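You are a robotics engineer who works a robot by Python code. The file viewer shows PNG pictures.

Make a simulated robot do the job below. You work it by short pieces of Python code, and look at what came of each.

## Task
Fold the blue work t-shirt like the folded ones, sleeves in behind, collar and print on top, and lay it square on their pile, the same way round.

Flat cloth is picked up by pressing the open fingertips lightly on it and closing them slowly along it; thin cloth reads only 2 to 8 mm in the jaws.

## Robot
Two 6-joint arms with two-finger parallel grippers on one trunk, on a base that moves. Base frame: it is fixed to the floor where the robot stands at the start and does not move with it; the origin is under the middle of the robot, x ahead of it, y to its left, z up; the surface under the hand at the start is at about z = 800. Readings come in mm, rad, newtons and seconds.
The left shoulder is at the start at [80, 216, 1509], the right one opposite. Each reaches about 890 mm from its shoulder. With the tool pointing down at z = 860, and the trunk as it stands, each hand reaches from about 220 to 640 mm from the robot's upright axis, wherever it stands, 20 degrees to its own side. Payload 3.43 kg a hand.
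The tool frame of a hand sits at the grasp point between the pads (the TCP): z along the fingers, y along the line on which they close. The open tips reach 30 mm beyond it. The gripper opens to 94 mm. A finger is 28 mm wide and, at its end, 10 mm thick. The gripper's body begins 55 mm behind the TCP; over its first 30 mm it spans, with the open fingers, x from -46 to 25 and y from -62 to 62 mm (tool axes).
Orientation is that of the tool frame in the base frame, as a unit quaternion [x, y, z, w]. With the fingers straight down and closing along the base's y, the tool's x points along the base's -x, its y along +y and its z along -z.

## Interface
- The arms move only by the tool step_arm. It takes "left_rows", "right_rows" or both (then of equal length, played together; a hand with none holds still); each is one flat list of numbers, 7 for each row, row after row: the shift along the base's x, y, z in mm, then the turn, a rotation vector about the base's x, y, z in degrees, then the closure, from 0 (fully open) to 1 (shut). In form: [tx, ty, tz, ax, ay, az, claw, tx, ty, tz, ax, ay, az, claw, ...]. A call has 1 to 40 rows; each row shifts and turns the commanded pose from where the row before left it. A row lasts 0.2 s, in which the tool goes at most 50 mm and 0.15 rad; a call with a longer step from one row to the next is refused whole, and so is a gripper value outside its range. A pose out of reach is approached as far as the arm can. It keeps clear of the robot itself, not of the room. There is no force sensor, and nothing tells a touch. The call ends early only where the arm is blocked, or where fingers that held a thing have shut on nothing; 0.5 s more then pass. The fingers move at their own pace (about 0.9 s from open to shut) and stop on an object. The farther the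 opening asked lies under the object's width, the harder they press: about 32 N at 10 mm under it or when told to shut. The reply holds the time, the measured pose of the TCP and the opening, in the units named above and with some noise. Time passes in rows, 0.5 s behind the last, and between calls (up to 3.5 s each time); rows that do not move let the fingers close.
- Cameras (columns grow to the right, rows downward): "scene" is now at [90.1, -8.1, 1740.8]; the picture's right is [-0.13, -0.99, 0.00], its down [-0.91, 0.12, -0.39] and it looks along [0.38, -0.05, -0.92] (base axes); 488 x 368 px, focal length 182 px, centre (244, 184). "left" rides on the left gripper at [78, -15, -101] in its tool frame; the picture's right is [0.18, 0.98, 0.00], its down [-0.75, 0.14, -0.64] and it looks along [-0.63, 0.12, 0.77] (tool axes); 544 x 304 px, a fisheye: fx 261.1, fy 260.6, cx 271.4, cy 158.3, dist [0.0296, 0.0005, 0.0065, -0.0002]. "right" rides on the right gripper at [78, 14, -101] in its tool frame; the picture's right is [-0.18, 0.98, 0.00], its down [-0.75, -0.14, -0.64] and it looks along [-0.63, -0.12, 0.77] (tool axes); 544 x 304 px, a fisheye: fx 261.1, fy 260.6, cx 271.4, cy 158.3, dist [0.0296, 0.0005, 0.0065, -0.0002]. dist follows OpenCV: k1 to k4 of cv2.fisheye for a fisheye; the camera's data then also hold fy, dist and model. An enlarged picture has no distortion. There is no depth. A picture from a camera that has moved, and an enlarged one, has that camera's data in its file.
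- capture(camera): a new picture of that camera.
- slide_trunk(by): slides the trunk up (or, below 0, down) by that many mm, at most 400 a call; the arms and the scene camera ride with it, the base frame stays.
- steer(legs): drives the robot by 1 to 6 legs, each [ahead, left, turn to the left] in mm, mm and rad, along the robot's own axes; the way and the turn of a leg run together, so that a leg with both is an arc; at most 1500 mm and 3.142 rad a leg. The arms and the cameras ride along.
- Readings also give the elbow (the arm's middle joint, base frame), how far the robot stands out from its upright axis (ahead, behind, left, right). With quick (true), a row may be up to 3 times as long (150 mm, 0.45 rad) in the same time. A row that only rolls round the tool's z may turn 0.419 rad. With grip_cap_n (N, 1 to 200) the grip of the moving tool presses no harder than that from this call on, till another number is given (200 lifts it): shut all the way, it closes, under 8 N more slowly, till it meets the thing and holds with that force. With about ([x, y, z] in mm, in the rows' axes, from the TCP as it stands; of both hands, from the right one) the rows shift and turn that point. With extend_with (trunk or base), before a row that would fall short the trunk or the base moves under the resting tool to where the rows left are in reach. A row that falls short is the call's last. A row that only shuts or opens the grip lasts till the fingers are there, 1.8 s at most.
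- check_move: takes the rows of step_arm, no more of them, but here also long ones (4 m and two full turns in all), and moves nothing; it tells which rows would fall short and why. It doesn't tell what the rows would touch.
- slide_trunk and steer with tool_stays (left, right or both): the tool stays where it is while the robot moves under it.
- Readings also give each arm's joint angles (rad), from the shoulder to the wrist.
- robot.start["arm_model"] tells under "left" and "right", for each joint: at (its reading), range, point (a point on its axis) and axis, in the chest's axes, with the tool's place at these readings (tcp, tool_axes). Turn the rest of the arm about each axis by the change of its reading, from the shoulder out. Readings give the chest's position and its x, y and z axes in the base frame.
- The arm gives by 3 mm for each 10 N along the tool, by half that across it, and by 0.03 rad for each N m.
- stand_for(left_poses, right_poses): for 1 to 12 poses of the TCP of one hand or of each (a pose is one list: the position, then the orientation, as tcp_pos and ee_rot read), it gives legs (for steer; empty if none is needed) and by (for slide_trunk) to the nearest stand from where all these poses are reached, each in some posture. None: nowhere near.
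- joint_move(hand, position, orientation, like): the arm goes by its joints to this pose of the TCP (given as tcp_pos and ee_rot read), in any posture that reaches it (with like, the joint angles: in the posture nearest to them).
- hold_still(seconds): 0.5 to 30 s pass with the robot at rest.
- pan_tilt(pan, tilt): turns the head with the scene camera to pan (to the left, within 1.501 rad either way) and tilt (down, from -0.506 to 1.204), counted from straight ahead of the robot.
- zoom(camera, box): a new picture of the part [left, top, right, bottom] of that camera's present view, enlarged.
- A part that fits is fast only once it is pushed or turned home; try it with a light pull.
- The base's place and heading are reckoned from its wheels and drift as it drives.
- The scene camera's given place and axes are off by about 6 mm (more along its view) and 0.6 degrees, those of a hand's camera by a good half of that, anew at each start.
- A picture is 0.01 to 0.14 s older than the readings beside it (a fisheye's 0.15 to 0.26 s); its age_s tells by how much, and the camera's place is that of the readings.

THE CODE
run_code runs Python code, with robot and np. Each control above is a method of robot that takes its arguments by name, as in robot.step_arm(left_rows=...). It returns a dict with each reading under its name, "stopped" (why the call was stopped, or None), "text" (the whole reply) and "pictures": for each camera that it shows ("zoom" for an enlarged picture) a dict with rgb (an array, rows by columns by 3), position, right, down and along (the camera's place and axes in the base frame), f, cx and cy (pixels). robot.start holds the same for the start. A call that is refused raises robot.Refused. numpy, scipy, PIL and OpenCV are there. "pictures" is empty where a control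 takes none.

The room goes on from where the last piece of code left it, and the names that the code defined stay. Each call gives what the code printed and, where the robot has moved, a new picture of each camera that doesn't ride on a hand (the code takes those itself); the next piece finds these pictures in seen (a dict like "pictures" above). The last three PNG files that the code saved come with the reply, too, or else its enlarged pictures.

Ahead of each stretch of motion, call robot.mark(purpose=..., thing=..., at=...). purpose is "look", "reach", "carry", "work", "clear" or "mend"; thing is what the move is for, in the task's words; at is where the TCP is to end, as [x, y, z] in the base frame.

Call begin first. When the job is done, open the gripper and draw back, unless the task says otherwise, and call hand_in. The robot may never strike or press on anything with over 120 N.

Request:
begin()

```text
The code runs in /workdir/runs/start0.
time: 0.0
left_tcp_pos: [603.1, 209.3, 1100.4]
left_ee_rot: [-0.001, 1.0, 0.0, 0.0]
left_finger_gap: 94.0
left_joint angles: [-0.012, 0.534, 0.0, 1.44, -0.002, -1.974, 0.012]
left_elbow: [296.0, 213.0, 1215.0]
right_tcp_pos: [477.2, -311.9, 1048.9]
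right_ee_rot: [0.0, 1.0, 0.0, 0.0]
right_finger_gap: 94.0
right_joint angles: [0.237, 0.185, 0.0, 1.803, 0.0, -1.988, -0.237]
right_elbow: [180.0, -240.0, 1159.0]
trunk travel left (down, up): [-840.0, 0.0]
robot x, y, heading: [2.2, 0.6, 0.001]
stands out: [650.0, 330.0, 300.0, 370.0]
chest position: [0.4, -0.0, 1508.4]
chest axes: [[1.0, 0.0, -0.0003], [0.0, 1.0, 0.0], [0.0003, 0.0, 1.0]]
head pan, tilt: [-0.133, 1.173]
at 0 s; pictures: scene
```

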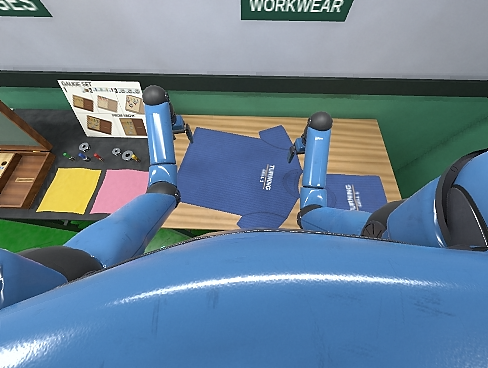

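```python
from PIL import Image
import cv2
print(robot.start.keys())
print(robot.start["arm_model"])
r=robot.zoom(camera="scene", box=[160,100,400,250])
print(r["text"])
z=r["pictures"]["zoom"]; print({k:v for k,v in z.items() if k!='rgb'}, z['rgb'].shape)
Image.fromarray(z['rgb']).save("z0.png")
for c in ["left","right"]:
    r=robot.capture(camera=c)
    p=r["pictures"][c]; print({k:v for k,v in p.items() if k!='rgb'})
    Image.fromarray(p['rgb']).resize((1088,608),Image.LANCZOS).save(c+".png")
```

```text
dict_keys(['stopped', 'text', 'time', 'left_tcp_pos', 'left_ee_rot', 'left_finger_gap', 'left_joint angles', 'left_elbow', 'right_tcp_pos', 'right_ee_rot', 'right_finger_gap', 'right_joint angles', 'right_elbow', 'trunk travel left (down, up)', 'robot x, y, heading', 'stands out', 'chest position', 'chest axes', 'head pan, tilt', 'pictures', 'arm_model'])
{'left': {'at': [-0.01239, 0.53337, 0.0, 1.44007, -0.00087, -1.97344, 0.01309], 'range': [[-1.8675, 1.8675], [-1.15192, 2.16421], [0.0, 0.0], [0.03491, 2.56563], [-2.86234, 2.86234], [-2.00713, 2.00713], [-3.00197, 3.00197]], 'point': [[79.6, 215.7, 102.1], [79.6, 215.7, 0.2], [134.9, 215.0, -93.4], [295.8, 213.0, -293.0], [403.8, 211.7, -287.2], [602.4, 209.2, -202.5], [602.5, 209.3, -272.5]], 'axis': [[-0.0003, 0.0, 1.0], [-0.0123, -0.9999, 0.0], [0.0, 0.0, 0.0], [-0.0123, -0.9999, 0.0], [-0.9199, 0.0113, -0.3921], [-0.012, -0.9999, -0.0008], [-0.0003, -0.0008, 1.0]], 'slides': [False, False, False, False, False, False, False], 'tcp': [602.5, 209.4, -407.5], 'tool_axes': [[-1.0, -0.0011, -0.0003], [-0.0011, 1.0, 0.0008], [0.0003, 0.0008, -1.0]]}, 'right': {'at': [0.23789, 0.18535, 0.0, 1.8031, 0.0, -1.98863, -0.23806], 'range': [[-1.8675, 1.8675], [-1.15192, 2.16421], [0.0, 0.0], [0.03491, 2.56563], [-2.86234, 2.86234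], [-2.00713, 2.00713], [-3.00197, 3.00197]], 'point': [[79.6, -215.6, 102.1], [79.6, -215.6, 0.2], [99.1, -220.3, -106.6], [180.0, -239.9, -349.1], [284.8, -265.4, -341.7], [476.6, -311.9, -254.1], [476.6, -311.9, -324.1]], 'axis': [[0.0003, 0.0, -1.0], [-0.2357, -0.9718, 0.0], [0.0, 0.0, 0.0], [-0.2357, -0.9718, 0.0], [0.8882, -0.2154, 0.4059], [-0.2357, -0.9718, -0.0001], [0.0001, 0.0001, -1.0]], 'slides': [False, False, False, False, False, False, False], 'tcp': [476.6, -311.9, -459.1], 'tool_axes': [[-1.0, -0.0002, -0.0001], [-0.0002, 1.0, 0.0001], [0.0001, 0.0001, -1.0]]}}
2.03 times; it has an f, cx and cy of its own
{'position': array([  90.1,   -8.1, 1740.8]), 'right': array([-0.1327, -0.9912,  0.    ]), 'down': array([-0.9138,  0.1224, -0.3873]), 'along': array([ 0.3839, -0.0514, -0.9219]), 'f': 370.2, 'cx': 170.8, 'cy': 202.3, 'age_s': 0.13} (368, 488, 3)
{'position': array([ 525.5,  193.6, 1202. ]), 'right': array([-1.837e-01,  9.830e-01,  7.000e-04]), 'down': array([0.7537, 0.1404, 0.6421]), 'along': array([ 0.6311,  0.1184, -0.7666]), 'f': 261.1, 'cx': 271.4, 'cy': 158.3, 'fy': 260.6, 'dist': array([ 0.0296,  0.0005,  0.0065, -0.0002]), 'model': 'fisheye', 'age_s': 0.204}
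{'position': array([ 400. , -297.3, 1150.3]), 'right': array([ 1.854e-01,  9.826e-01, -4.000e-04]), 'down': array([ 0.7535, -0.1418,  0.6419]), 'along': array([ 0.6307, -0.1194, -0.7668]), 'f': 261.1, 'cx': 271.4, 'cy': 158.3, 'fy': 260.6, 'dist': array([ 0.0296,  0.0005,  0.0065, -0.0002]), 'model': 'fisheye', 'age_s': 0.244}
at 0 s; pictures: z0.png, left.png, right.png
```

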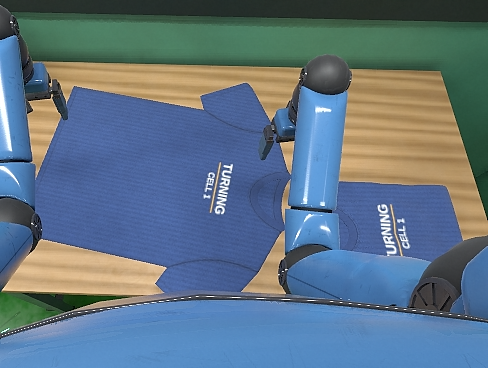

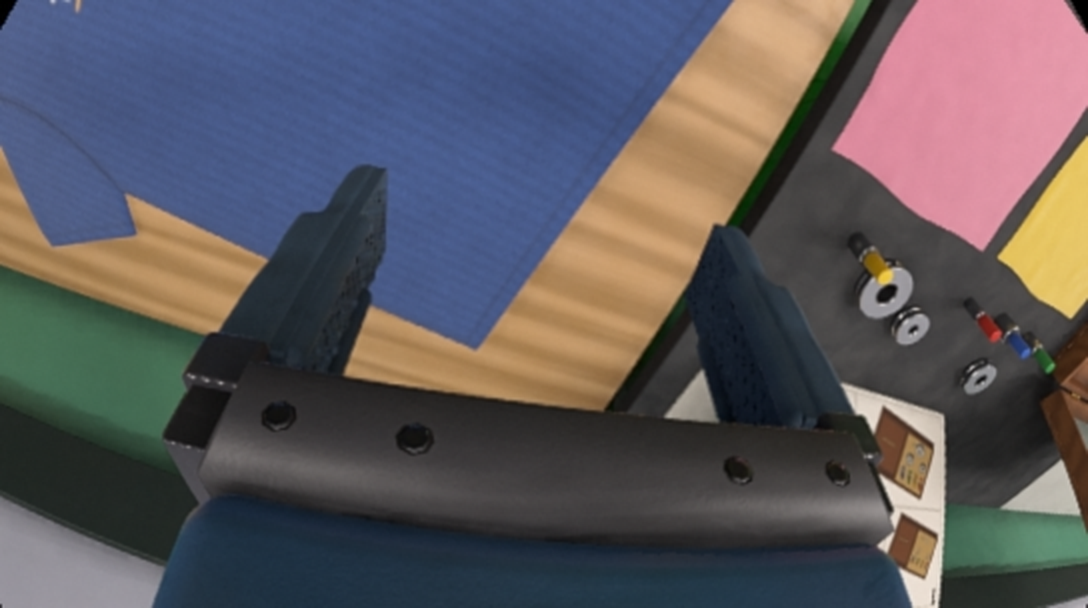

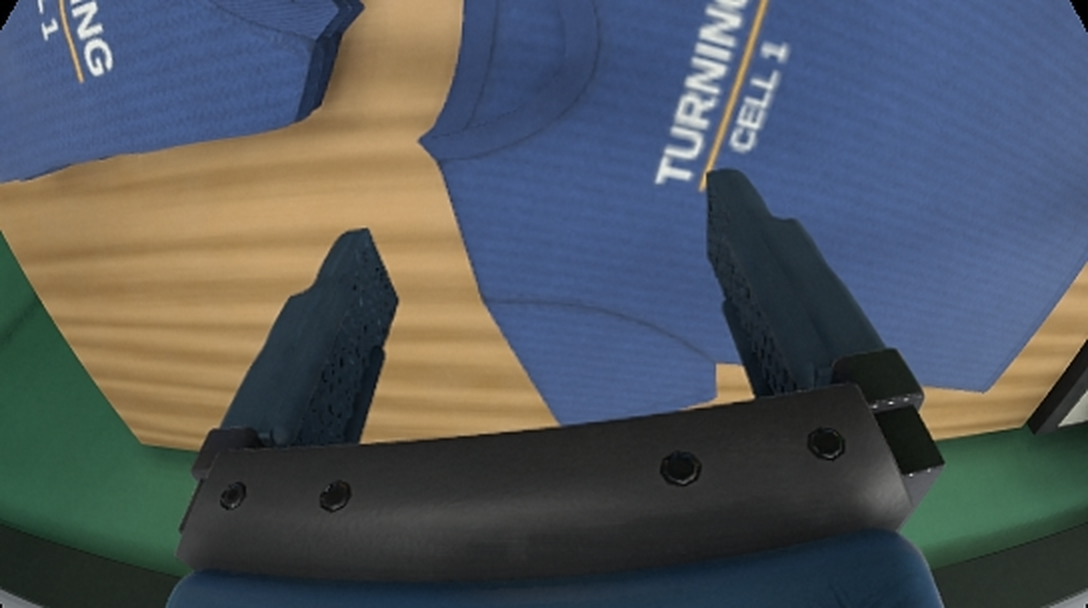

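```python
import os
def proj(p, P):
    P=np.asarray(P,float); d=P-np.asarray(p['position'])
    x=d@np.asarray(p['right']); y=d@np.asarray(p['down']); z=d@np.asarray(p['along'])
    if p.get('model')=='fisheye':
        r=np.hypot(x,y); th=np.arctan2(r,z); k=p['dist']
        td=th*(1+k[0]*th**2+k[1]*th**4+k[2]*th**6+k[3]*th**8)
        s=td/np.maximum(r,1e-9)
        u=p['cx']+p['f']*x*s; v=p['cy']+p['fy']*y*s
        bad=th>1.4
    else:
        u=p['cx']+p['f']*x/z; v=p['cy']+p.get('fy',p['f'])*y/z; bad=z<=0
    return np.where(bad,-1e4,u),np.where(bad,-1e4,v)
def ray(p,u,v):
    x=(u-p['cx'])/p['f']; y=(v-p['cy'])/p.get('fy',p['f'])
    if p.get('model')=='fisheye':
        td=np.hypot(x,y); th=td; k=p['dist']
        for i in range(20): th=td/(1+k[0]*th**2+k[1]*th**4+k[2]*th**6+k[3]*th**8)
        s=np.sin(th)/max(td,1e-9); d=np.array([x*s,y*s,np.cos(th)])
    else: d=np.array([x,y,1.])
    D=d[0]*np.asarray(p['right'])+d[1]*np.asarray(p['down'])+d[2]*np.asarray(p['along'])
    return D/np.linalg.norm(D)
def hit(p,u,v,z=800):
    D=ray(p,u,v); o=np.asarray(p['position']); return o+D*(z-o[2])/D[2]
def ortho(p,xr=(200,900),yr=(-800,400),z=800,s=1.0,grid=True):
    xs=np.arange(xr[1],xr[0],-1/s); ys=np.arange(yr[1],yr[0],-1/s)
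    X,Y=np.meshgrid(xs,ys,indexing='ij')
    u,v=proj(p,np.stack([X,Y,np.full_like(X,z)],-1))
    im=cv2.remap(p['rgb'],u.astype(np.float32),v.astype(np.float32),cv2.INTER_CUBIC)
    if grid: im=dogrid(im,xr,yr,s)
    return im
def dogrid(im,xr,yr,s,step=100):
    im=im.copy(); ov=im.copy()
    for x in range(int(np.ceil(xr[0]/step))*step,int(xr[1])+1,step):
        r=int(round((xr[1]-x)*s)); cv2.line(ov,(0,r),(im.shape[1],r),(255,255,255),1); cv2.putText(im,str(x),(2,r-2),0,0.4,(255,255,0),1);cv2.putText(ov,str(x),(2,r-2),0,0.4,(255,255,0),1)
    for y in range(int(np.ceil(yr[0]/step))*step,int(yr[1])+1,step):
        c=int(round((yr[1]-y)*s)); cv2.line(ov,(c,0),(c,im.shape[0]),(255,255,255),1); cv2.putText(im,str(y),(c+2,12),0,0.4,(255,255,0),1);cv2.putText(ov,str(y),(c+2,12),0,0.4,(255,255,0),1)
    return cv2.addWeighted(im,0.7,ov,0.3,0)
def save(im,n): Image.fromarray(im).save(n)
def Z(box,cam="scene"): return robot.zoom(camera=cam,box=box)["pictures"]["zoom"]
def mosaic(xr=(200,900),yr=(-800,400),z=800,s=1.0,grid=True,tile=90):
    sc=robot.capture(camera="scene")["pictures"]["scene"]
    xs=np.arange(xr[1],xr[0],-1/s); ys=np.arange(yr[1],yr[0],-1/s)
    X,Y=np.meshgrid(xs,ys,indexing='ij'); P=np.stack([X,Y,np.full_like(X,z)],-1)
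    u,v=proj(sc,P)
    u0,u1,v0,v1=max(0,u.min()),min(488,u.max()),max(0,v.min()),min(368,v.max())
    out=ortho(sc,xr,yr,z,s,False)
    th=int(tile*368/488)
    for a in range(int(u0),int(u1),tile-6):
        for b in range(int(v0),int(v1),th-6):
            a2=min(a,488-tile); b2=min(b,368-th)
            p=Z([a2,b2,a2+tile,b2+th]); uu,vv=proj(p,P)
            m=(uu>3)&(uu<p['rgb'].shape[1]-4)&(vv>3)&(vv<p['rgb'].shape[0]-4)
            im=cv2.remap(p['rgb'],uu.astype(np.float32),vv.astype(np.float32),cv2.INTER_LINEAR)
            out[m]=im[m]
    return dogrid(out,xr,yr,s) if grid else out
L0=robot.capture(camera="left")["pictures"]["left"]; R0=robot.capture(camera="right")["pictures"]["right"]
m=mosaic(); save(m,"m0.png")
save(ortho(R0),"r0.png"); save(ortho(L0),"l0.png")
print(robot.hold_still.__doc__)
```

```text
None
at 0 s; pictures: m0.png, r0.png, l0.png
```

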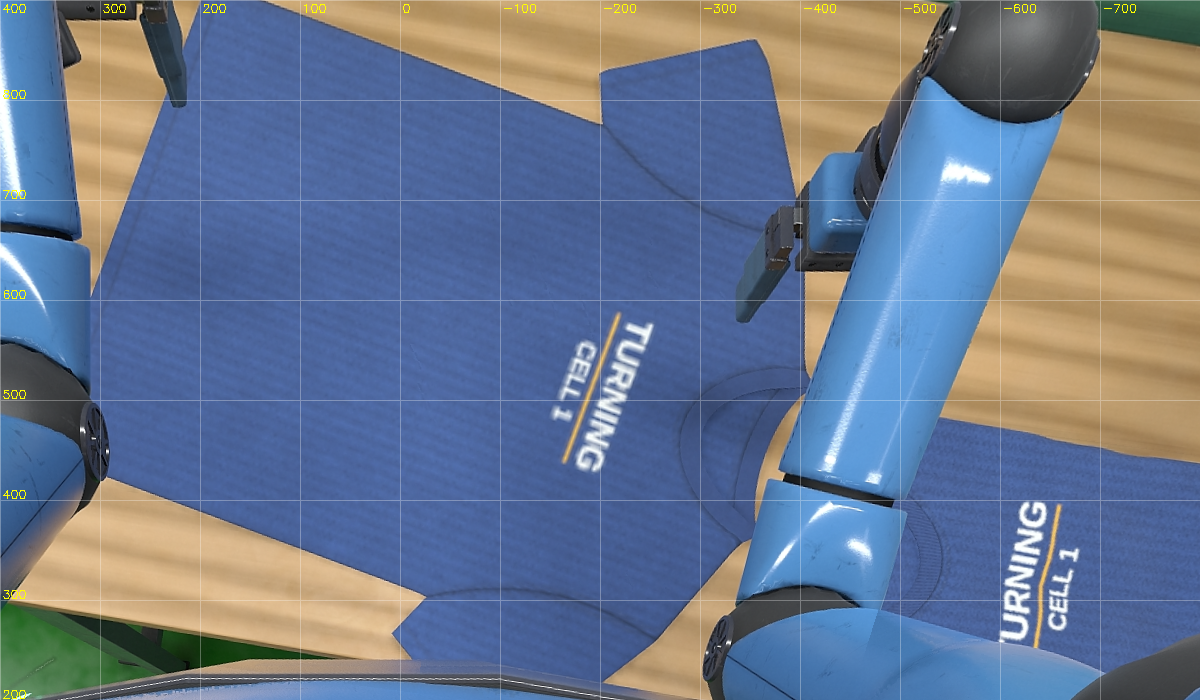

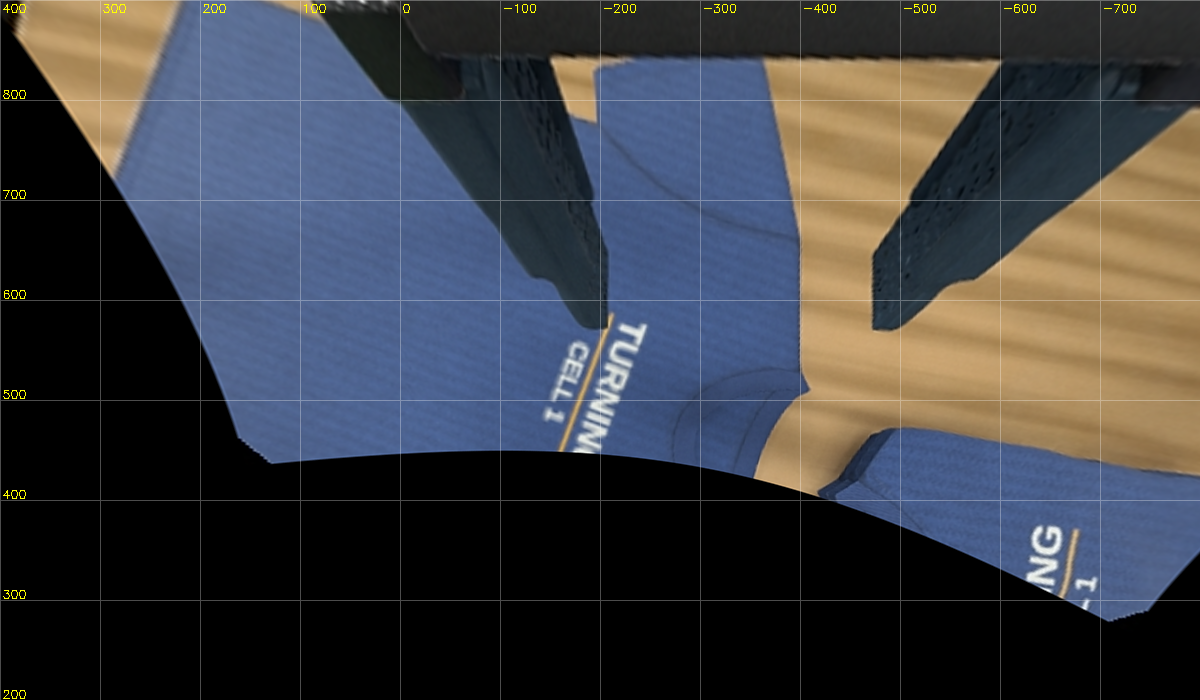

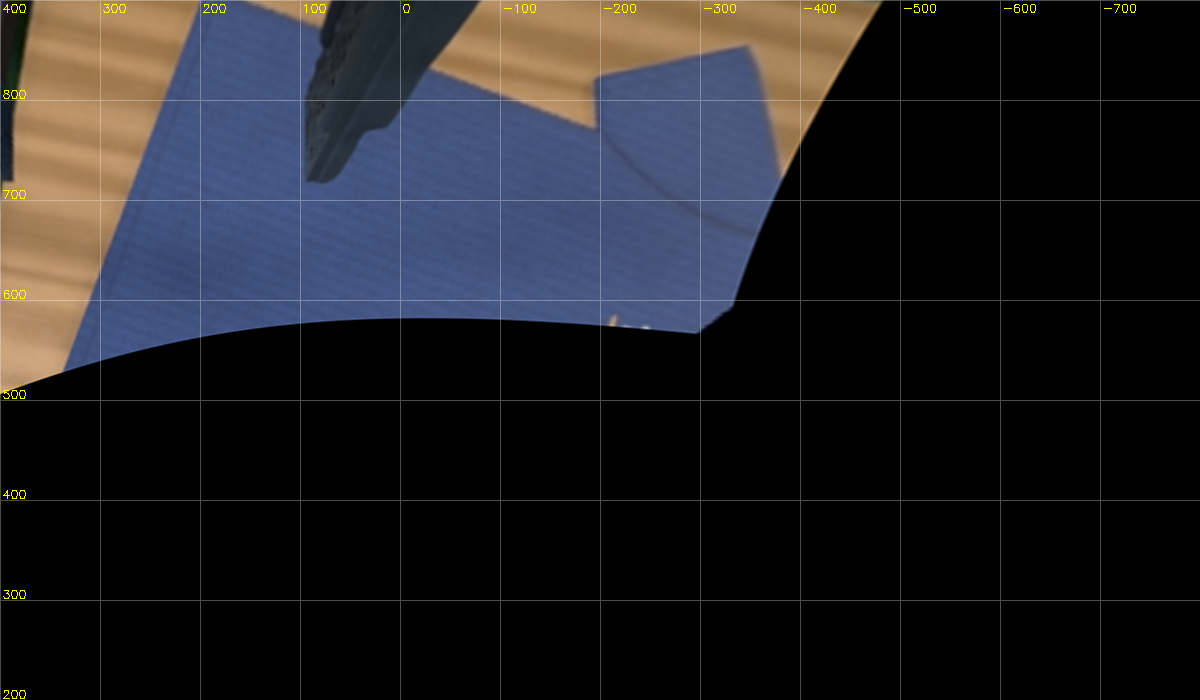

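```python
m=mosaic(xr=(0,1200),yr=(-1100,600),s=0.7,tile=120); save(m,"m0.png")
p=Z([310,155,400,223]); save(cv2.resize(p['rgb'],None,fx=2,fy=2,interpolation=cv2.INTER_CUBIC),"z1.png")
p=Z([0,0,220,120],"right"); save(cv2.resize(p['rgb'],None,fx=2,fy=2,interpolation=cv2.INTER_CUBIC),"z2.png")
```

```text
at 0 s; pictures: m0.png, z1.png, z2.png
```

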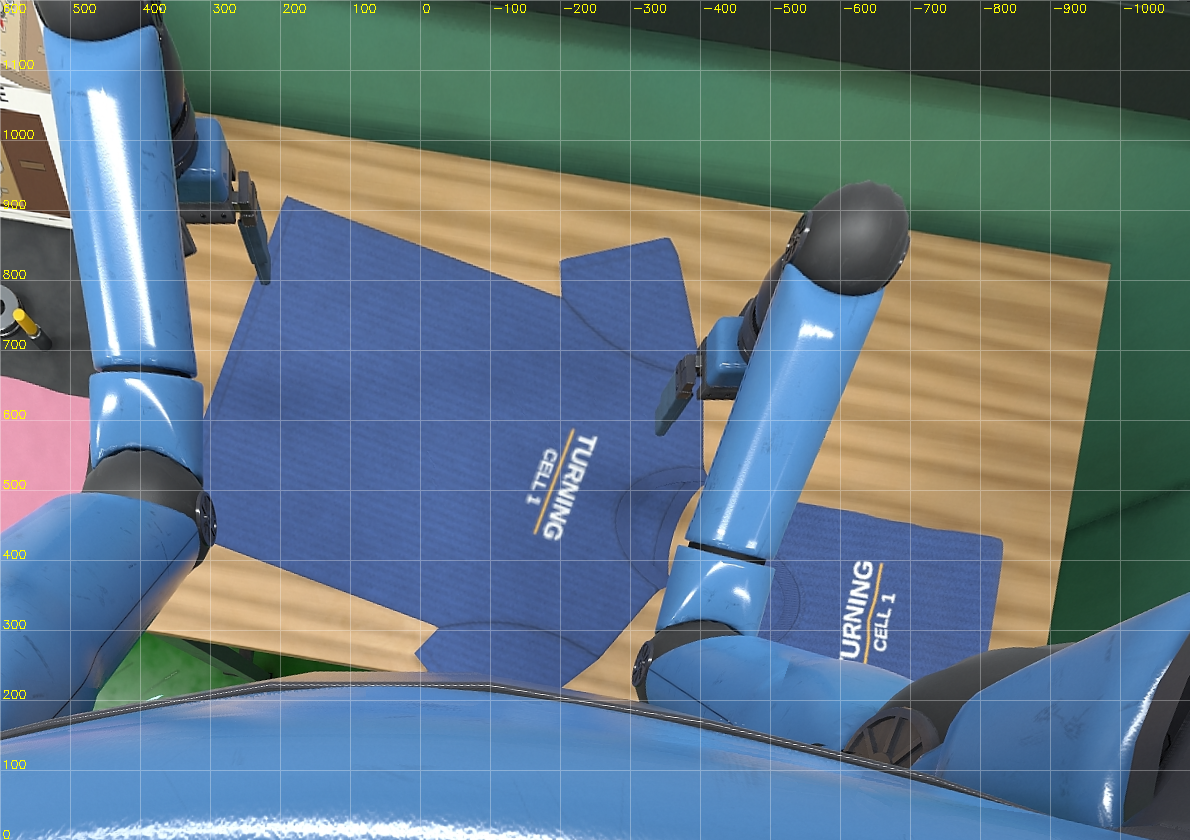

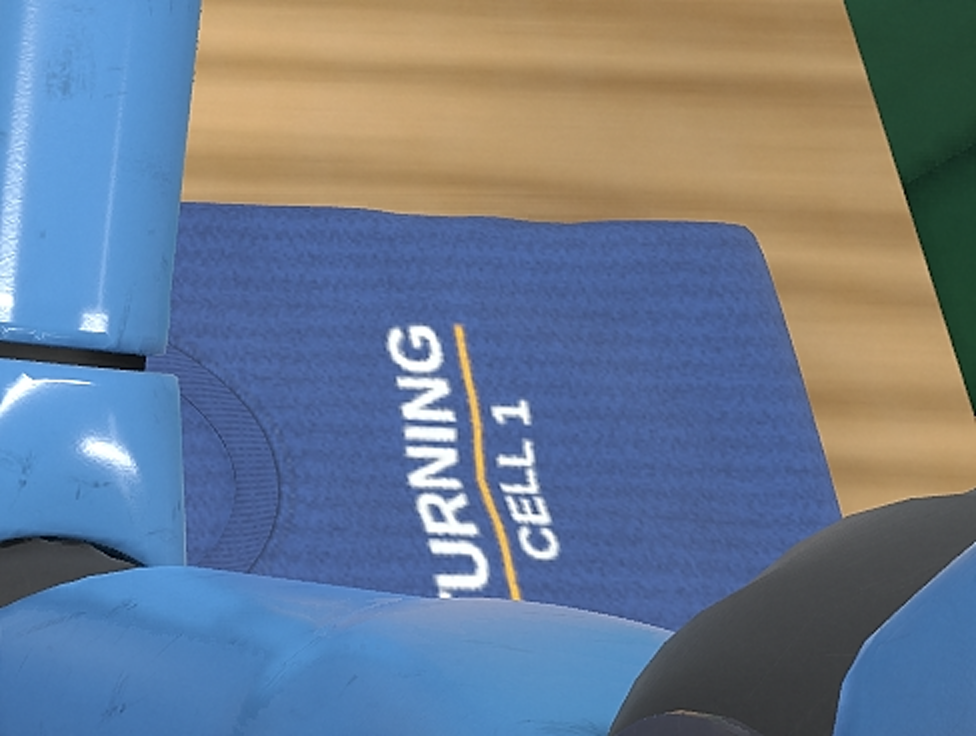

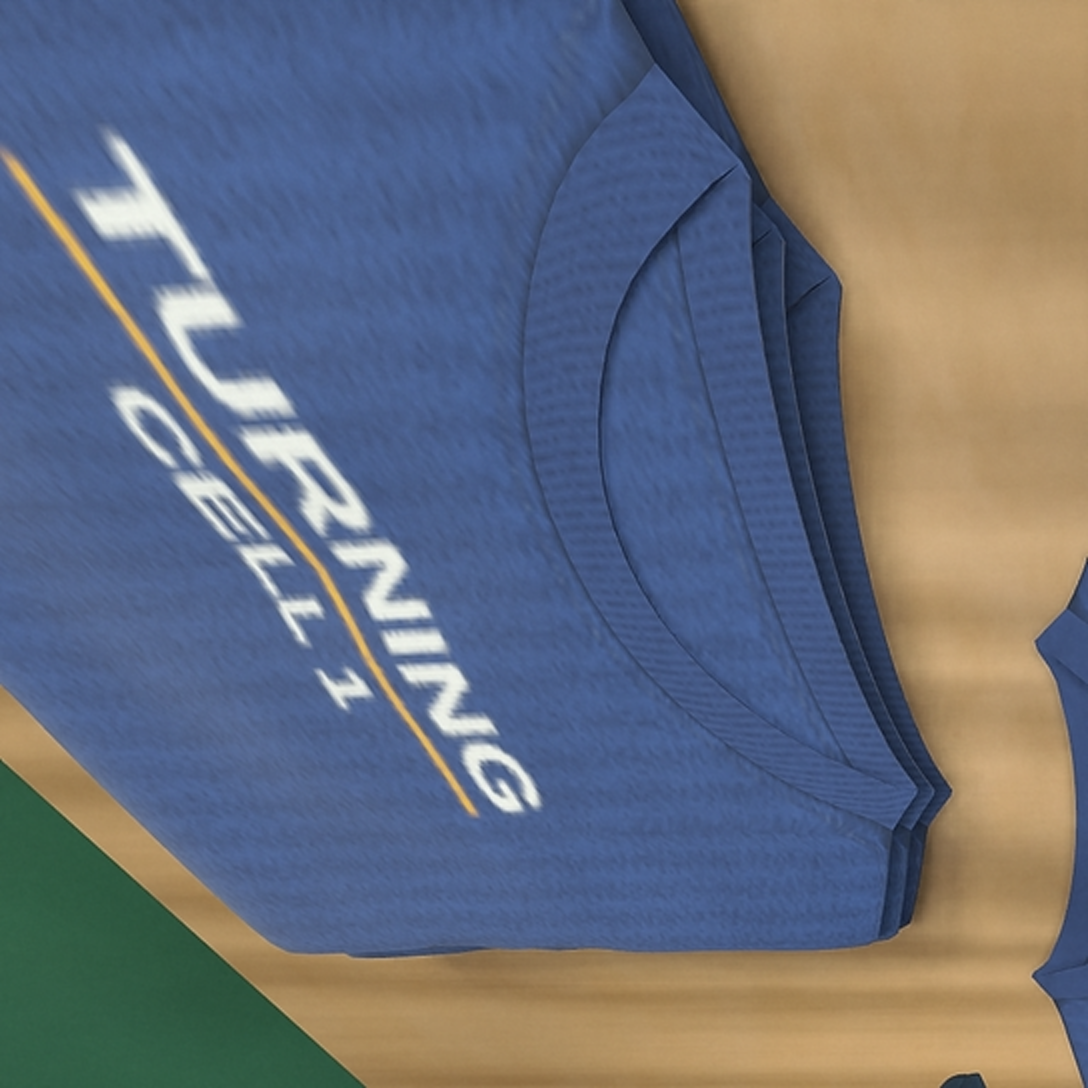

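```python
pz=p
print({k:v for k,v in p.items() if k!='rgb'}, p['rgb'].shape)
ps=Z([310,155,400,223])
def tri(obs):
    A=np.zeros((3,3)); b=np.zeros(3)
    for p,u,v in obs:
        d=ray(p,u,v); M=np.eye(3)-np.outer(d,d); A+=M; b+=M@np.asarray(p['position'])
    X=np.linalg.solve(A,b)
    res=[np.linalg.norm(np.cross(X-np.asarray(p['position']),ray(p,u,v))) for p,u,v in obs]
    return X,res
print(tri([(pz,473/2,815/2),(ps,459/2,324/2)]))
print(tri([(pz,320/2,565/2),(ps,483/2,482/2)]))
pw=Z([0,0,300,200],"right")
save(ortho(pw,xr=(50,600),yr=(-900,-300),z=830,s=1.5),"r0.png")
save(ortho(pz,xr=(50,600),yr=(-900,-300),z=830,s=1.5),"r1.png")
save(mosaic(xr=(50,600),yr=(-900,-300),z=830,s=1.5),"m0.png")
```

```text
{'position': array([ 400. , -297.3, 1150.3]), 'right': array([ 1.854e-01,  9.826e-01, -4.000e-04]), 'down': array([ 0.7535, -0.1418,  0.6419]), 'along': array([ 0.6307, -0.1194, -0.7668]), 'f': 272.7, 'cx': 584.7, 'cy': 584.7, 'age_s': 0.244} (544, 544, 3)
(array([ 377.00188249, -621.28161901,  853.40561343]), [np.float64(1.946195563651812), np.float64(1.946195563651709)])
(array([ 299.50814564, -606.54182178,  847.42490535]), [np.float64(2.5579268359557896), np.float64(2.557926835955771)])
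at 0 s; pictures: r0.png, r1.png, m0.png
```

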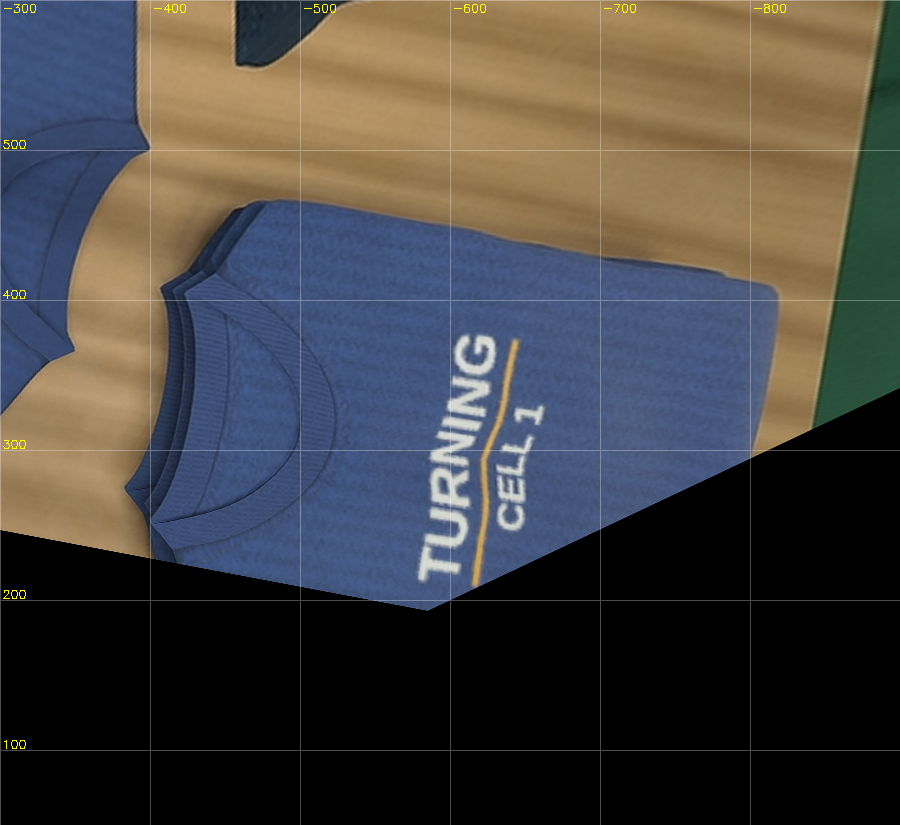

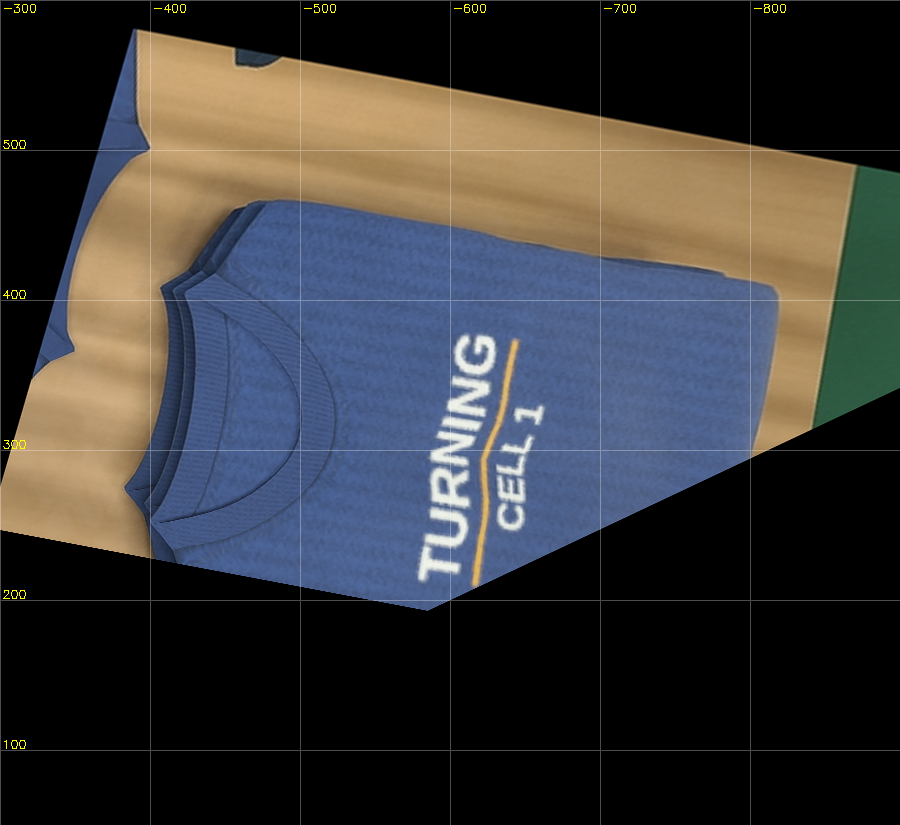

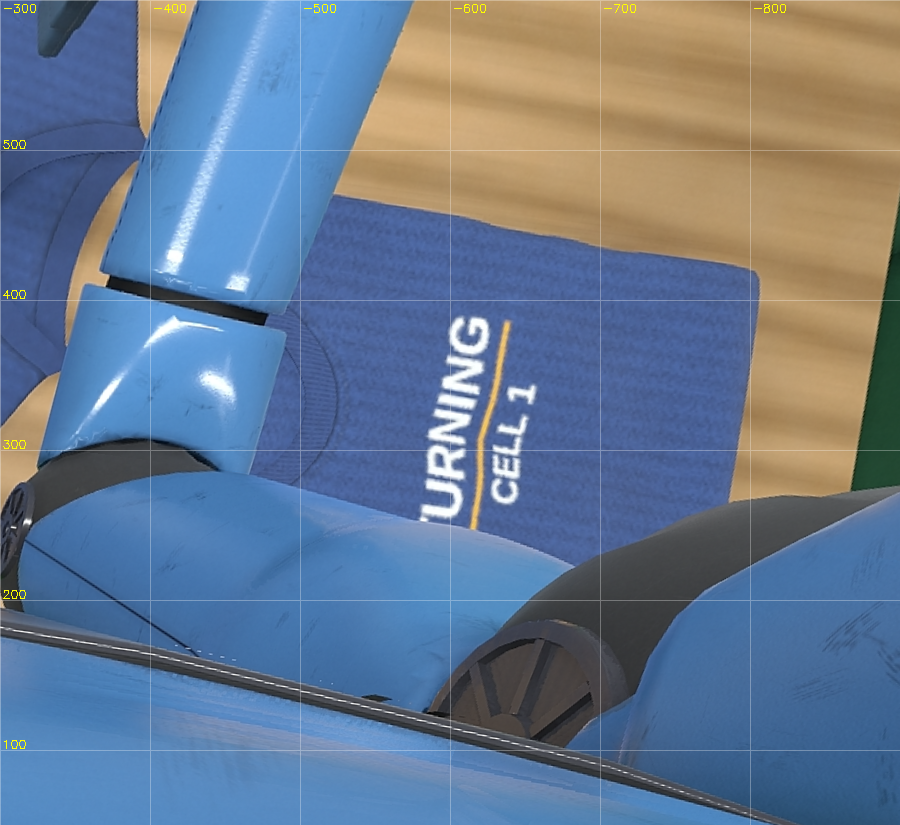

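```python
from scipy.spatial.transform import Rotation as Rot
p=Z([180,0,330,110],"right"); save(cv2.resize(p['rgb'],None,fx=1.5,fy=1.5,interpolation=cv2.INTER_CUBIC),"z1.png"); pc=p
p=Z([225,195,305,255]); save(cv2.resize(p['rgb'],None,fx=2,fy=2,interpolation=cv2.INTER_CUBIC),"z2.png")
pl=Z([150,0,544,200],"left"); pl2=Z([250,0,480,100],"left")
a=ortho(pl2,xr=(300,1000),yr=(-50,650),s=1.3); save(a,"l0.png")
```

```text
at 0 s; pictures: z1.png, z2.png, l0.png
```

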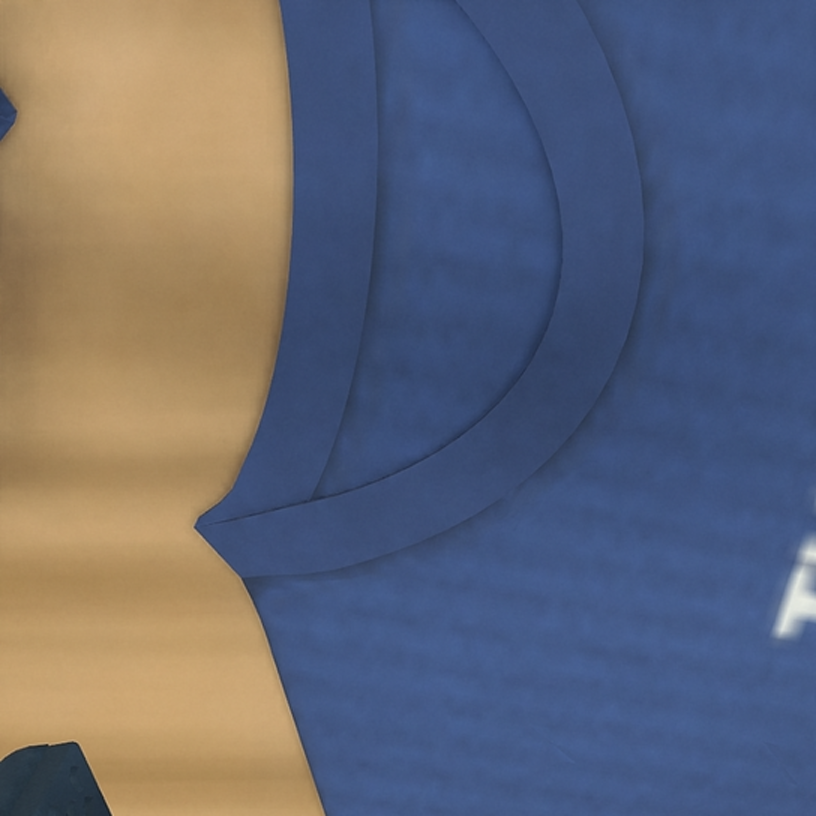

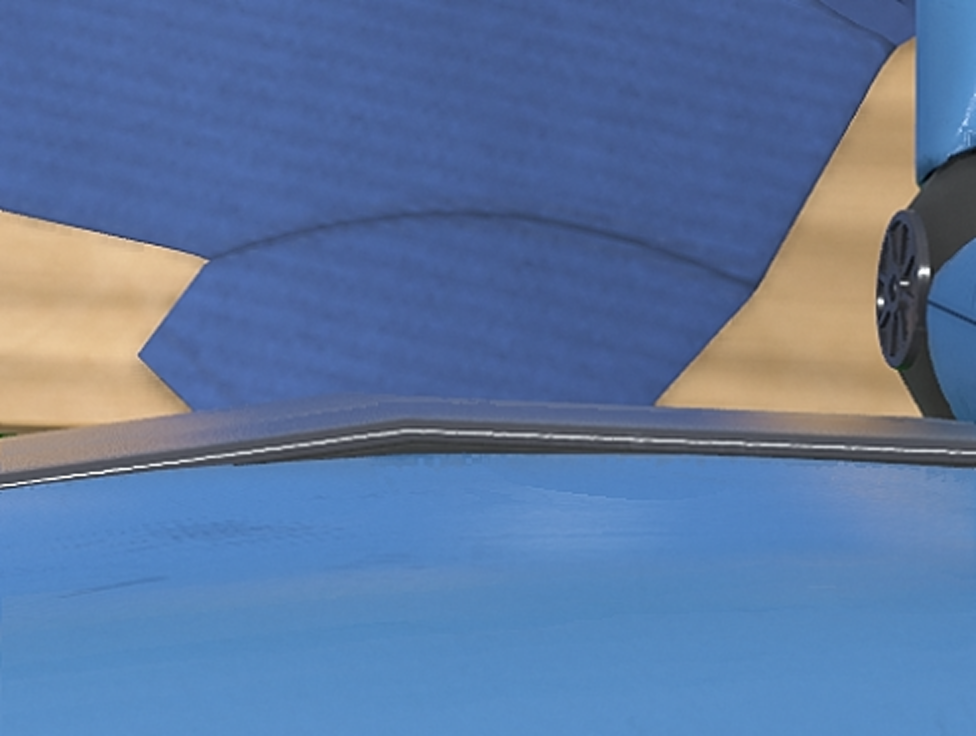

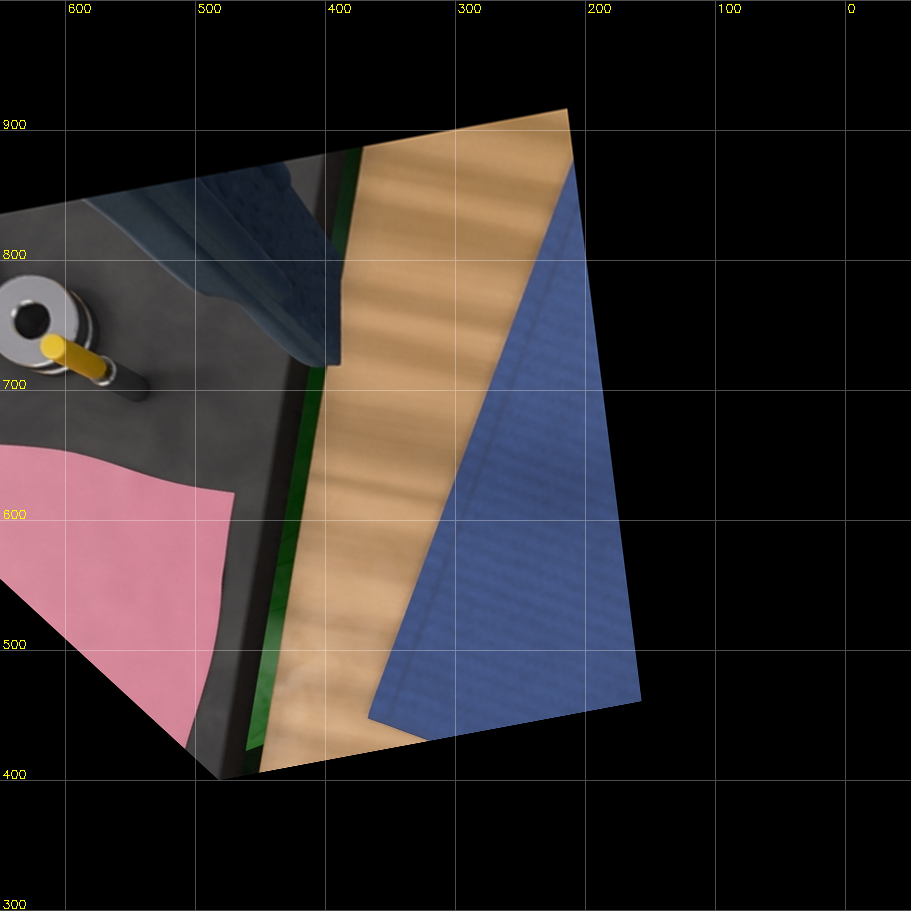

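```python
from scipy.optimize import least_squares
AM=robot.start["arm_model"]
def fk(hand,q):
    m=AM[hand]; R=np.eye(3); t=np.zeros(3); pts=[]
    for i in range(7):
        ax=np.array(m['axis'][i]); pt=np.array(m['point'][i]); pts.append(R@pt+t)
        if np.linalg.norm(ax)<0.5: continue
        Ri=Rot.from_rotvec(ax/np.linalg.norm(ax)*(q[i]-m['at'][i])).as_matrix()
        t=R@(pt-Ri@pt)+t; R=R@Ri
    return R@np.array(m['tcp'])+t, R@np.array(m['tool_axes']).T, pts
IDX=[0,1,3,4,5,6]
def ik(hand,P,Rm,stand,q0=None):
    # stand: x,y,heading,chest z
    Rb=Rot.from_euler('z',stand[2]).as_matrix()
    p=Rb.T@(np.asarray(P,float)-np.array([stand[0],stand[1],stand[3]])); Rl=Rb.T@Rm
    m=AM[hand]; rg=np.array(m['range'])[IDX]
    q0=np.array(m['at'] if q0 is None else q0,float)
    def f(x):
        q=np.zeros(7); q[IDX]=x; a,b,_=fk(hand,q)
        return np.r_[a-p,200*Rot.from_matrix(b@Rl.T).as_rotvec()]
    s=least_squares(f,np.clip(q0[IDX],rg[:,0]+1e-3,rg[:,1]-1e-3),bounds=(rg[:,0],rg[:,1]))
    q=np.zeros(7); q[IDX]=s.x
    el=Rb@fk(hand,q)[2][3]+np.array([stand[0],stand[1],stand[3]])
    return q,np.linalg.norm(s.fun),el
R_DOWN=np.diag([-1.,1,-1])
def ori(yaw,pitch=0,lean=0):
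    # yaw about z (deg) of the hand; pitch: fingers tilt toward the tool's -x (away from camera); lean: about the tool's x
    return (Rot.from_euler('z',yaw,degrees=True)*Rot.from_euler('y',-pitch,degrees=True)*Rot.from_euler('x',lean,degrees=True)).as_matrix()@R_DOWN
TH=-9.3
tU=np.array([np.cos(np.radians(TH)),np.sin(np.radians(TH)),0]); tV=np.array([-tU[1],tU[0],0])
def T(u,v,z=800): return (u+232)*tU+v*tV+np.array([0,0,z])
def toT(P): P=np.asarray(P,float); return np.array([P[:2]@tU[:2]-232,P[:2]@tV[:2]])
# shirt frame
hemF=np.array([916,192.]); hemN=np.array([448,367.]); colF=np.array([509,-408.]); colN=np.array([360,-351.])
hc=(hemF+hemN)/2; cc=(colF+colN)/2; A=(hc-cc); Ls=np.linalg.norm(A); A/=Ls; N=np.array([A[1],-A[0]])
print(Ls,A,N,np.linalg.norm(hemF-hemN),np.degrees(np.arctan2(N[1],N[0])))
def S(n,a,z=800): return np.r_[cc+n*N+a*A,z]
for nm,P in dict(tipU=(860,-355),tipL=(828,-199),pit=(774,-199),sh=(662,-400),pitN=(304,-26),shN=(262,-257),tipLN=(266,8)).items():
    d=np.array(P)-cc; print(nm,round(d@N),round(d@A))
# pile in the table frame
for u,v in [(875,940),(290,950),(920,790),(735,165),(655,65),(605,370),(525,370)]:
    print((u,v),toT(hit(pz,u/2,v/2,848)).round())
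for hd in [0,-9,-15,-20,-25,-30]:
  for zc in [1108,1208,1308]:
    st=(0,0,np.radians(hd),zc)
    out=[]
    for hand,P,yw in [("left",S(140,Ls-20,828),-20.5-90),("right",S(140,55,828),-20.5+90)]:
        q,e,el=ik(hand,P,ori(yw),st); out.append((round(e,1),q.round(2).tolist(),el.round().tolist()))
    print(hd,zc,out)
```

```text
703.9440673803566 [0.35159043 0.93615392] [ 0.93615392 -0.35159043] 499.64887671243696 -20.584624041477934
tipU 390 173
tipL 305 307
pit 254 288
sh 220 61
pitN -246 285
shN -205 54
tipLN -294 304
(875, 940) [ 300. -389.]
(290, 950) [ 298. -707.]
(920, 790) [ 235. -343.]
(735, 165) [  88. -350.]
(655, 65) [  74. -364.]
(605, 370) [ 121. -410.]
(525, 370) [ 120. -436.]
0 1108 [(np.float64(32.5), [-0.01, 1.36, 0.0, 0.22, -0.0, -1.46, -1.92], [442.0, 214.0, 1069.0]), (np.float64(60.0), [0.31, 0.61, 0.0, 1.62, -0.0, -2.01, -1.52], [306.0, -288.0, 833.0])]
0 1208 [(np.float64(45.3), [-0.01, 1.22, 0.0, 0.22, -0.0, -1.28, -1.92], [433.0, 214.0, 1118.0]), (np.float64(5.3), [0.31, 0.57, 0.0, 1.45, -0.0, -2.01, -1.52], [297.0, -285.0, 924.0])]
0 1308 [(np.float64(68.8), [-0.01, 1.08, 0.0, 0.22, -0.0, -1.08, -1.92], [417.0, 214.0, 1170.0]), (np.float64(0.0), [0.31, 0.52, 0.0, 1.24, -0.0, -1.75, -1.52], [281.0, -280.0, 1012.0])]
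-9 1108 [(np.float64(9.6), [0.17, 1.36, 0.0, 0.22, -0.0, -1.54, -1.94], [474.0, 206.0, 1068.0]), (np.float64(44.7), [0.12, 0.74, 0.0, 1.41, -0.0, -2.01, -1.49], [306.0, -299.0, 865.0])]
-9 1208 [(np.float64(22.4), [0.17, 1.21, 0.0, 0.22, -0.0, -1.35, -1.94], [465.0, 206.0, 1117.0]), (np.float64(0.0), [0.12, 0.67, 0.0, 1.29, -0.0, -1.96, -1.49], [289.0, -294.0, 946.0])]
-9 1308 [(np.float64(45.9), [0.17, 1.07, 0.0, 0.22, -0.0, -1.14, -1.94], [448.0, 206.0, 1167.0]), (np.float64(0.0), [0.12, 0.62, 0.0, 1.06, -0.0, -1.68, -1.49], [277.0, -291.0, 1035.0])]
-15 1108 [(np.float64(0.0), [0.3, 1.23, 0.0, 0.49, -0.0, -1.72, -1.96], [487.0, 200.0, 1023.0]), (np.float64(30.7), [-0.0, 0.84, 0.0, 1.25, -0.0, -2.01, -1.47], [305.0, -304.0, 893.0])]
-15 1208 [(np.float64(8.6), [0.3, 1.21, 0.0, 0.22, -0.0, -1.4, -1.96], [485.0, 200.0, 1116.0]), (np.float64(0.0), [-0.0, 0.74, 0.0, 1.17, -0.0, -1.9, -1.47], [283.0, -298.0, 965.0])]
-15 1308 [(np.float64(32.1), [0.3, 1.07, 0.0, 0.22, -0.0, -1.18, -1.96], [468.0, 200.0, 1166.0]), (np.float64(0.0), [-0.0, 0.71, 0.0, 0.9, -0.0, -1.61, -1.47], [277.0, -296.0, 1058.0])]
-20 1108 [(np.float64(0.0), [0.4, 1.12, 0.0, 0.72, -0.0, -1.84, -1.98], [491.0, 194.0, 984.0]), (np.float64(16.6), [-0.1, 0.91, 0.0, 1.13, -0.0, -2.01, -1.46], [300.0, -305.0, 915.0])]
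-20 1208 [(np.float64(0.0), [0.4, 1.13, 0.0, 0.4, -0.0, -1.52, -1.98], [491.0, 194.0, 1085.0]), (np.float64(0.0), [-0.1, 0.8, 0.0, 1.04, -0.0, -1.84, -1.46], [279.0, -300.0, 983.0])]
-20 1308 [(np.float64(21.7), [0.4, 1.06, 0.0, 0.22, -0.0, -1.21, -1.98], [483.0, 194.0, 1165.0]), (np.float64(0.0), [-0.1, 0.8, 0.0, 0.73, -0.0, -1.53, -1.46], [279.0, -300.0, 1083.0])]
-25 1108 [(np.float64(0.0), [0.51, 1.05, 0.0, 0.86, -0.0, -1.91, -2.01], [495.0, 187.0, 961.0]), (np.float64(0.5), [-0.2, 0.96, 0.0, 1.04, 0.0, -2.01, -1.45], [291.0, -305.0, 932.0])]
-25 1208 [(np.float64(0.0), [0.51, 1.0, 0.0, 0.65, -0.0, -1.65, -2.01], [487.0, 187.0, 1044.0]), (np.float64(0.0), [-0.2, 0.88, 0.0, 0.89, 0.0, -1.77, -1.45], [276.0, -301.0, 1006.0])]
-25 1308 [(np.float64(12.3), [0.51, 1.06, 0.0, 0.22, -0.0, -1.24, -2.01], [497.0, 188.0, 1163.0]), (np.float64(0.0), [-0.2, 0.95, 0.0, 0.43, 0.0, -1.39, -1.45], [289.0, -304.0, 1128.0])]
-30 1108 [(np.float64(0.0), [0.63, 1.0, 0.0, 0.97, -0.0, -1.97, -2.03], [500.0, 180.0, 944.0]), (np.float64(0.0), [-0.29, 1.04, 0.0, 0.89, 0.0, -1.93, -1.45], [283.0, -304.0, 957.0])]
-30 1208 [(np.float64(0.0), [0.63, 0.93, 0.0, 0.79, -0.0, -1.72, -2.03], [488.0, 179.0, 1022.0]), (np.float64(0.0), [-0.29, 0.98, 0.0, 0.69, 0.0, -1.67, -1.45], [274.0, -302.0, 1038.0])]
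-30 1308 [(np.float64(4.2), [0.63, 1.06, 0.0, 0.22, -0.0, -1.26, -2.03], [509.0, 181.0, 1162.0]), (np.float64(10.5), [-0.29, 1.06, 0.0, 0.22, 0.0, -1.24, -1.45], [286.0, -305.0, 1163.0])]
at 0 s; pictures: none, as the robot has not moved
```

```python
from scipy.spatial.transform import Slerp
state=dict(robot.start)
def upd(r,show=True):
    global state
    state={**state,**{k:v for k,v in r.items() if k!='pictures'}}
    if show:
        print('t',r.get('time'),'stopped',r.get('stopped'))
        for h in ['left','right']:
            P=np.array(state[h+'_tcp_pos']); print(' ',h,P.round(1),'uv',toT(P).round(1),'gap',state[h+'_finger_gap'],'q',state[h+'_joint angles'])
        print('  base',state['robot x, y, heading'],'chest z',state['chest position'][2])
    return r
def cur(h): return np.array(state[h+'_tcp_pos'],float), Rot.from_quat(state[h+'_ee_rot']).as_matrix()
def stand(): b=state['robot x, y, heading']; return (b[0],b[1],b[2],state['chest position'][2])
def clo(g): return float(np.clip(1-g/94,0,1))
def rows_from(start,poses):
    P,R=start; out=[]
    for (p,r,c) in poses:
        out+=list(np.asarray(p)-P)+list(np.degrees(Rot.from_matrix(r@R.T).as_rotvec()))+[c]; P,R=np.asarray(p),r
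    return [float(x) for x in out]
def ease(n,k=0.5):
    t=np.arange(1,n+1)/n; return (1-k)*t+k*(1-np.cos(np.pi*t))/2
def seg(a,b,n,k=0.7):
    sl=Slerp([0,1],Rot.from_matrix([a[1],b[1]]))
    return [(np.asarray(a[0])+(np.asarray(b[0])-np.asarray(a[0]))*s, sl(min(s,1)).as_matrix(), a[2]+(b[2]-a[2])*s) for s in ease(n,k)]
cmd={}
def play(L=None,R=None,check=False,sync=False,**kw):
    a={}
    for h,ps in (('left',L),('right',R)):
        if ps is None: continue
        st=cur(h) if (sync or h not in cmd) else cmd[h][:2]
        a[h+'_rows']=rows_from(st,ps)
    if check:
        r=robot.check_move(**a); print(r['text']); return r
    r=robot.step_arm(**a,**kw)
    for h,ps in (('left',L),('right',R)):
        if ps is not None: cmd[h]=ps[-1]
    upd(r)
    if r['stopped']: print(r['text'])
    return r
def simik(h,poses,st,q0=None,verbose=True):
    q=state[h+'_joint angles'] if q0 is None else q0; out=[]
    for p,r,c in poses:
        q2,e,el=ik(h,p,r,st,q); out.append((q2,e,el,np.abs(q2-q).max())); q=q2
    if verbose: print(h,'max err %.1f'%max(o[1] for o in out),'max dq %.2f'%max(o[3] for o in out),'min elbow z %.0f'%min(o[2][2] for o in out),'qmin',np.min([o[0] for o in out],0).round(2),'qmax',np.max([o[0] for o in out],0).round(2))
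    return out
AS=-20.58
PL1=S(140,Ls-22,830); PR1=S(140,62,830)
print(PL1,PR1,toT(PL1),toT(PR1))
for zc in [1160,1180,1200]:
  for hd in [-20.5,-23]:
    st=(2,0.6,np.radians(hd),zc)
    for dz in [0,45]:
        print(zc,hd,dz,[ (round(e,1),q.round(2).tolist()) for q,e,el in [ik('left',PL1+[0,0,dz],ori(AS-90),st),ik('right',PR1+[0,0,dz],ori(AS+90),st)]])
p=Z([130,215,230,270]); save(cv2.resize(p['rgb'],None,fx=2,fy=2,interpolation=cv2.INTER_CUBIC),"z2.png")
```

```text
[805.32655963 209.68195297 830.        ] [ 587.36015606 -370.68111752  830.        ] [528.85571413 337.06968319] [ 407.5432126  -270.88913421]
1160 -20.5 0 [(np.float64(0.0), [0.41, 1.06, 0.0, 0.68, -0.0, -1.74, -1.98]), (np.float64(0.0), [-0.12, 0.84, 0.0, 1.12, -0.0, -1.96, -1.45])]
1160 -20.5 45 [(np.float64(0.0), [0.41, 1.09, 0.0, 0.76, -0.0, -1.85, -1.98]), (np.float64(13.3), [-0.12, 0.9, 0.0, 1.13, -0.0, -2.01, -1.45])]
1160 -23 0 [(np.float64(0.0), [0.47, 1.02, 0.0, 0.76, -0.0, -1.79, -1.99]), (np.float64(0.0), [-0.17, 0.88, 0.0, 1.05, 0.0, -1.93, -1.44])]
1160 -23 45 [(np.float64(0.0), [0.47, 1.06, 0.0, 0.83, -0.0, -1.89, -1.99]), (np.float64(5.5), [-0.17, 0.93, 0.0, 1.08, 0.0, -2.01, -1.44])]
1180 -20.5 0 [(np.float64(0.0), [0.41, 1.06, 0.0, 0.62, -0.0, -1.68, -1.98]), (np.float64(0.0), [-0.12, 0.83, 0.0, 1.09, -0.0, -1.92, -1.45])]
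1180 -20.5 45 [(np.float64(0.0), [0.41, 1.08, 0.0, 0.73, -0.0, -1.81, -1.98]), (np.float64(3.2), [-0.12, 0.87, 0.0, 1.14, -0.0, -2.01, -1.45])]
1180 -23 0 [(np.float64(0.0), [0.47, 1.02, 0.0, 0.71, -0.0, -1.73, -1.99]), (np.float64(0.0), [-0.17, 0.86, 0.0, 1.02, 0.0, -1.88, -1.44])]
1180 -23 45 [(np.float64(0.0), [0.47, 1.04, 0.0, 0.81, -0.0, -1.85, -1.99]), (np.float64(0.0), [-0.17, 0.9, 0.0, 1.08, 0.0, -1.99, -1.44])]
1200 -20.5 0 [(np.float64(0.0), [0.41, 1.07, 0.0, 0.55, -0.0, -1.62, -1.98]), (np.float64(0.0), [-0.12, 0.81, 0.0, 1.05, -0.0, -1.87, -1.45])]
1200 -20.5 45 [(np.float64(0.0), [0.41, 1.07, 0.0, 0.69, -0.0, -1.76, -1.98]), (np.float64(0.0), [-0.12, 0.85, 0.0, 1.13, -0.0, -1.98, -1.45])]
1200 -23 0 [(np.float64(0.0), [0.47, 1.01, 0.0, 0.65, -0.0, -1.67, -1.99]), (np.float64(0.0), [-0.17, 0.85, 0.0, 0.98, 0.0, -1.83, -1.44])]
1200 -23 45 [(np.float64(0.0), [0.47, 1.03, 0.0, 0.77, -0.0, -1.8, -1.99]), (np.float64(0.0), [-0.17, 0.88, 0.0, 1.06, 0.0, -1.94, -1.44])]
at 0 s; pictures: z2.png
```

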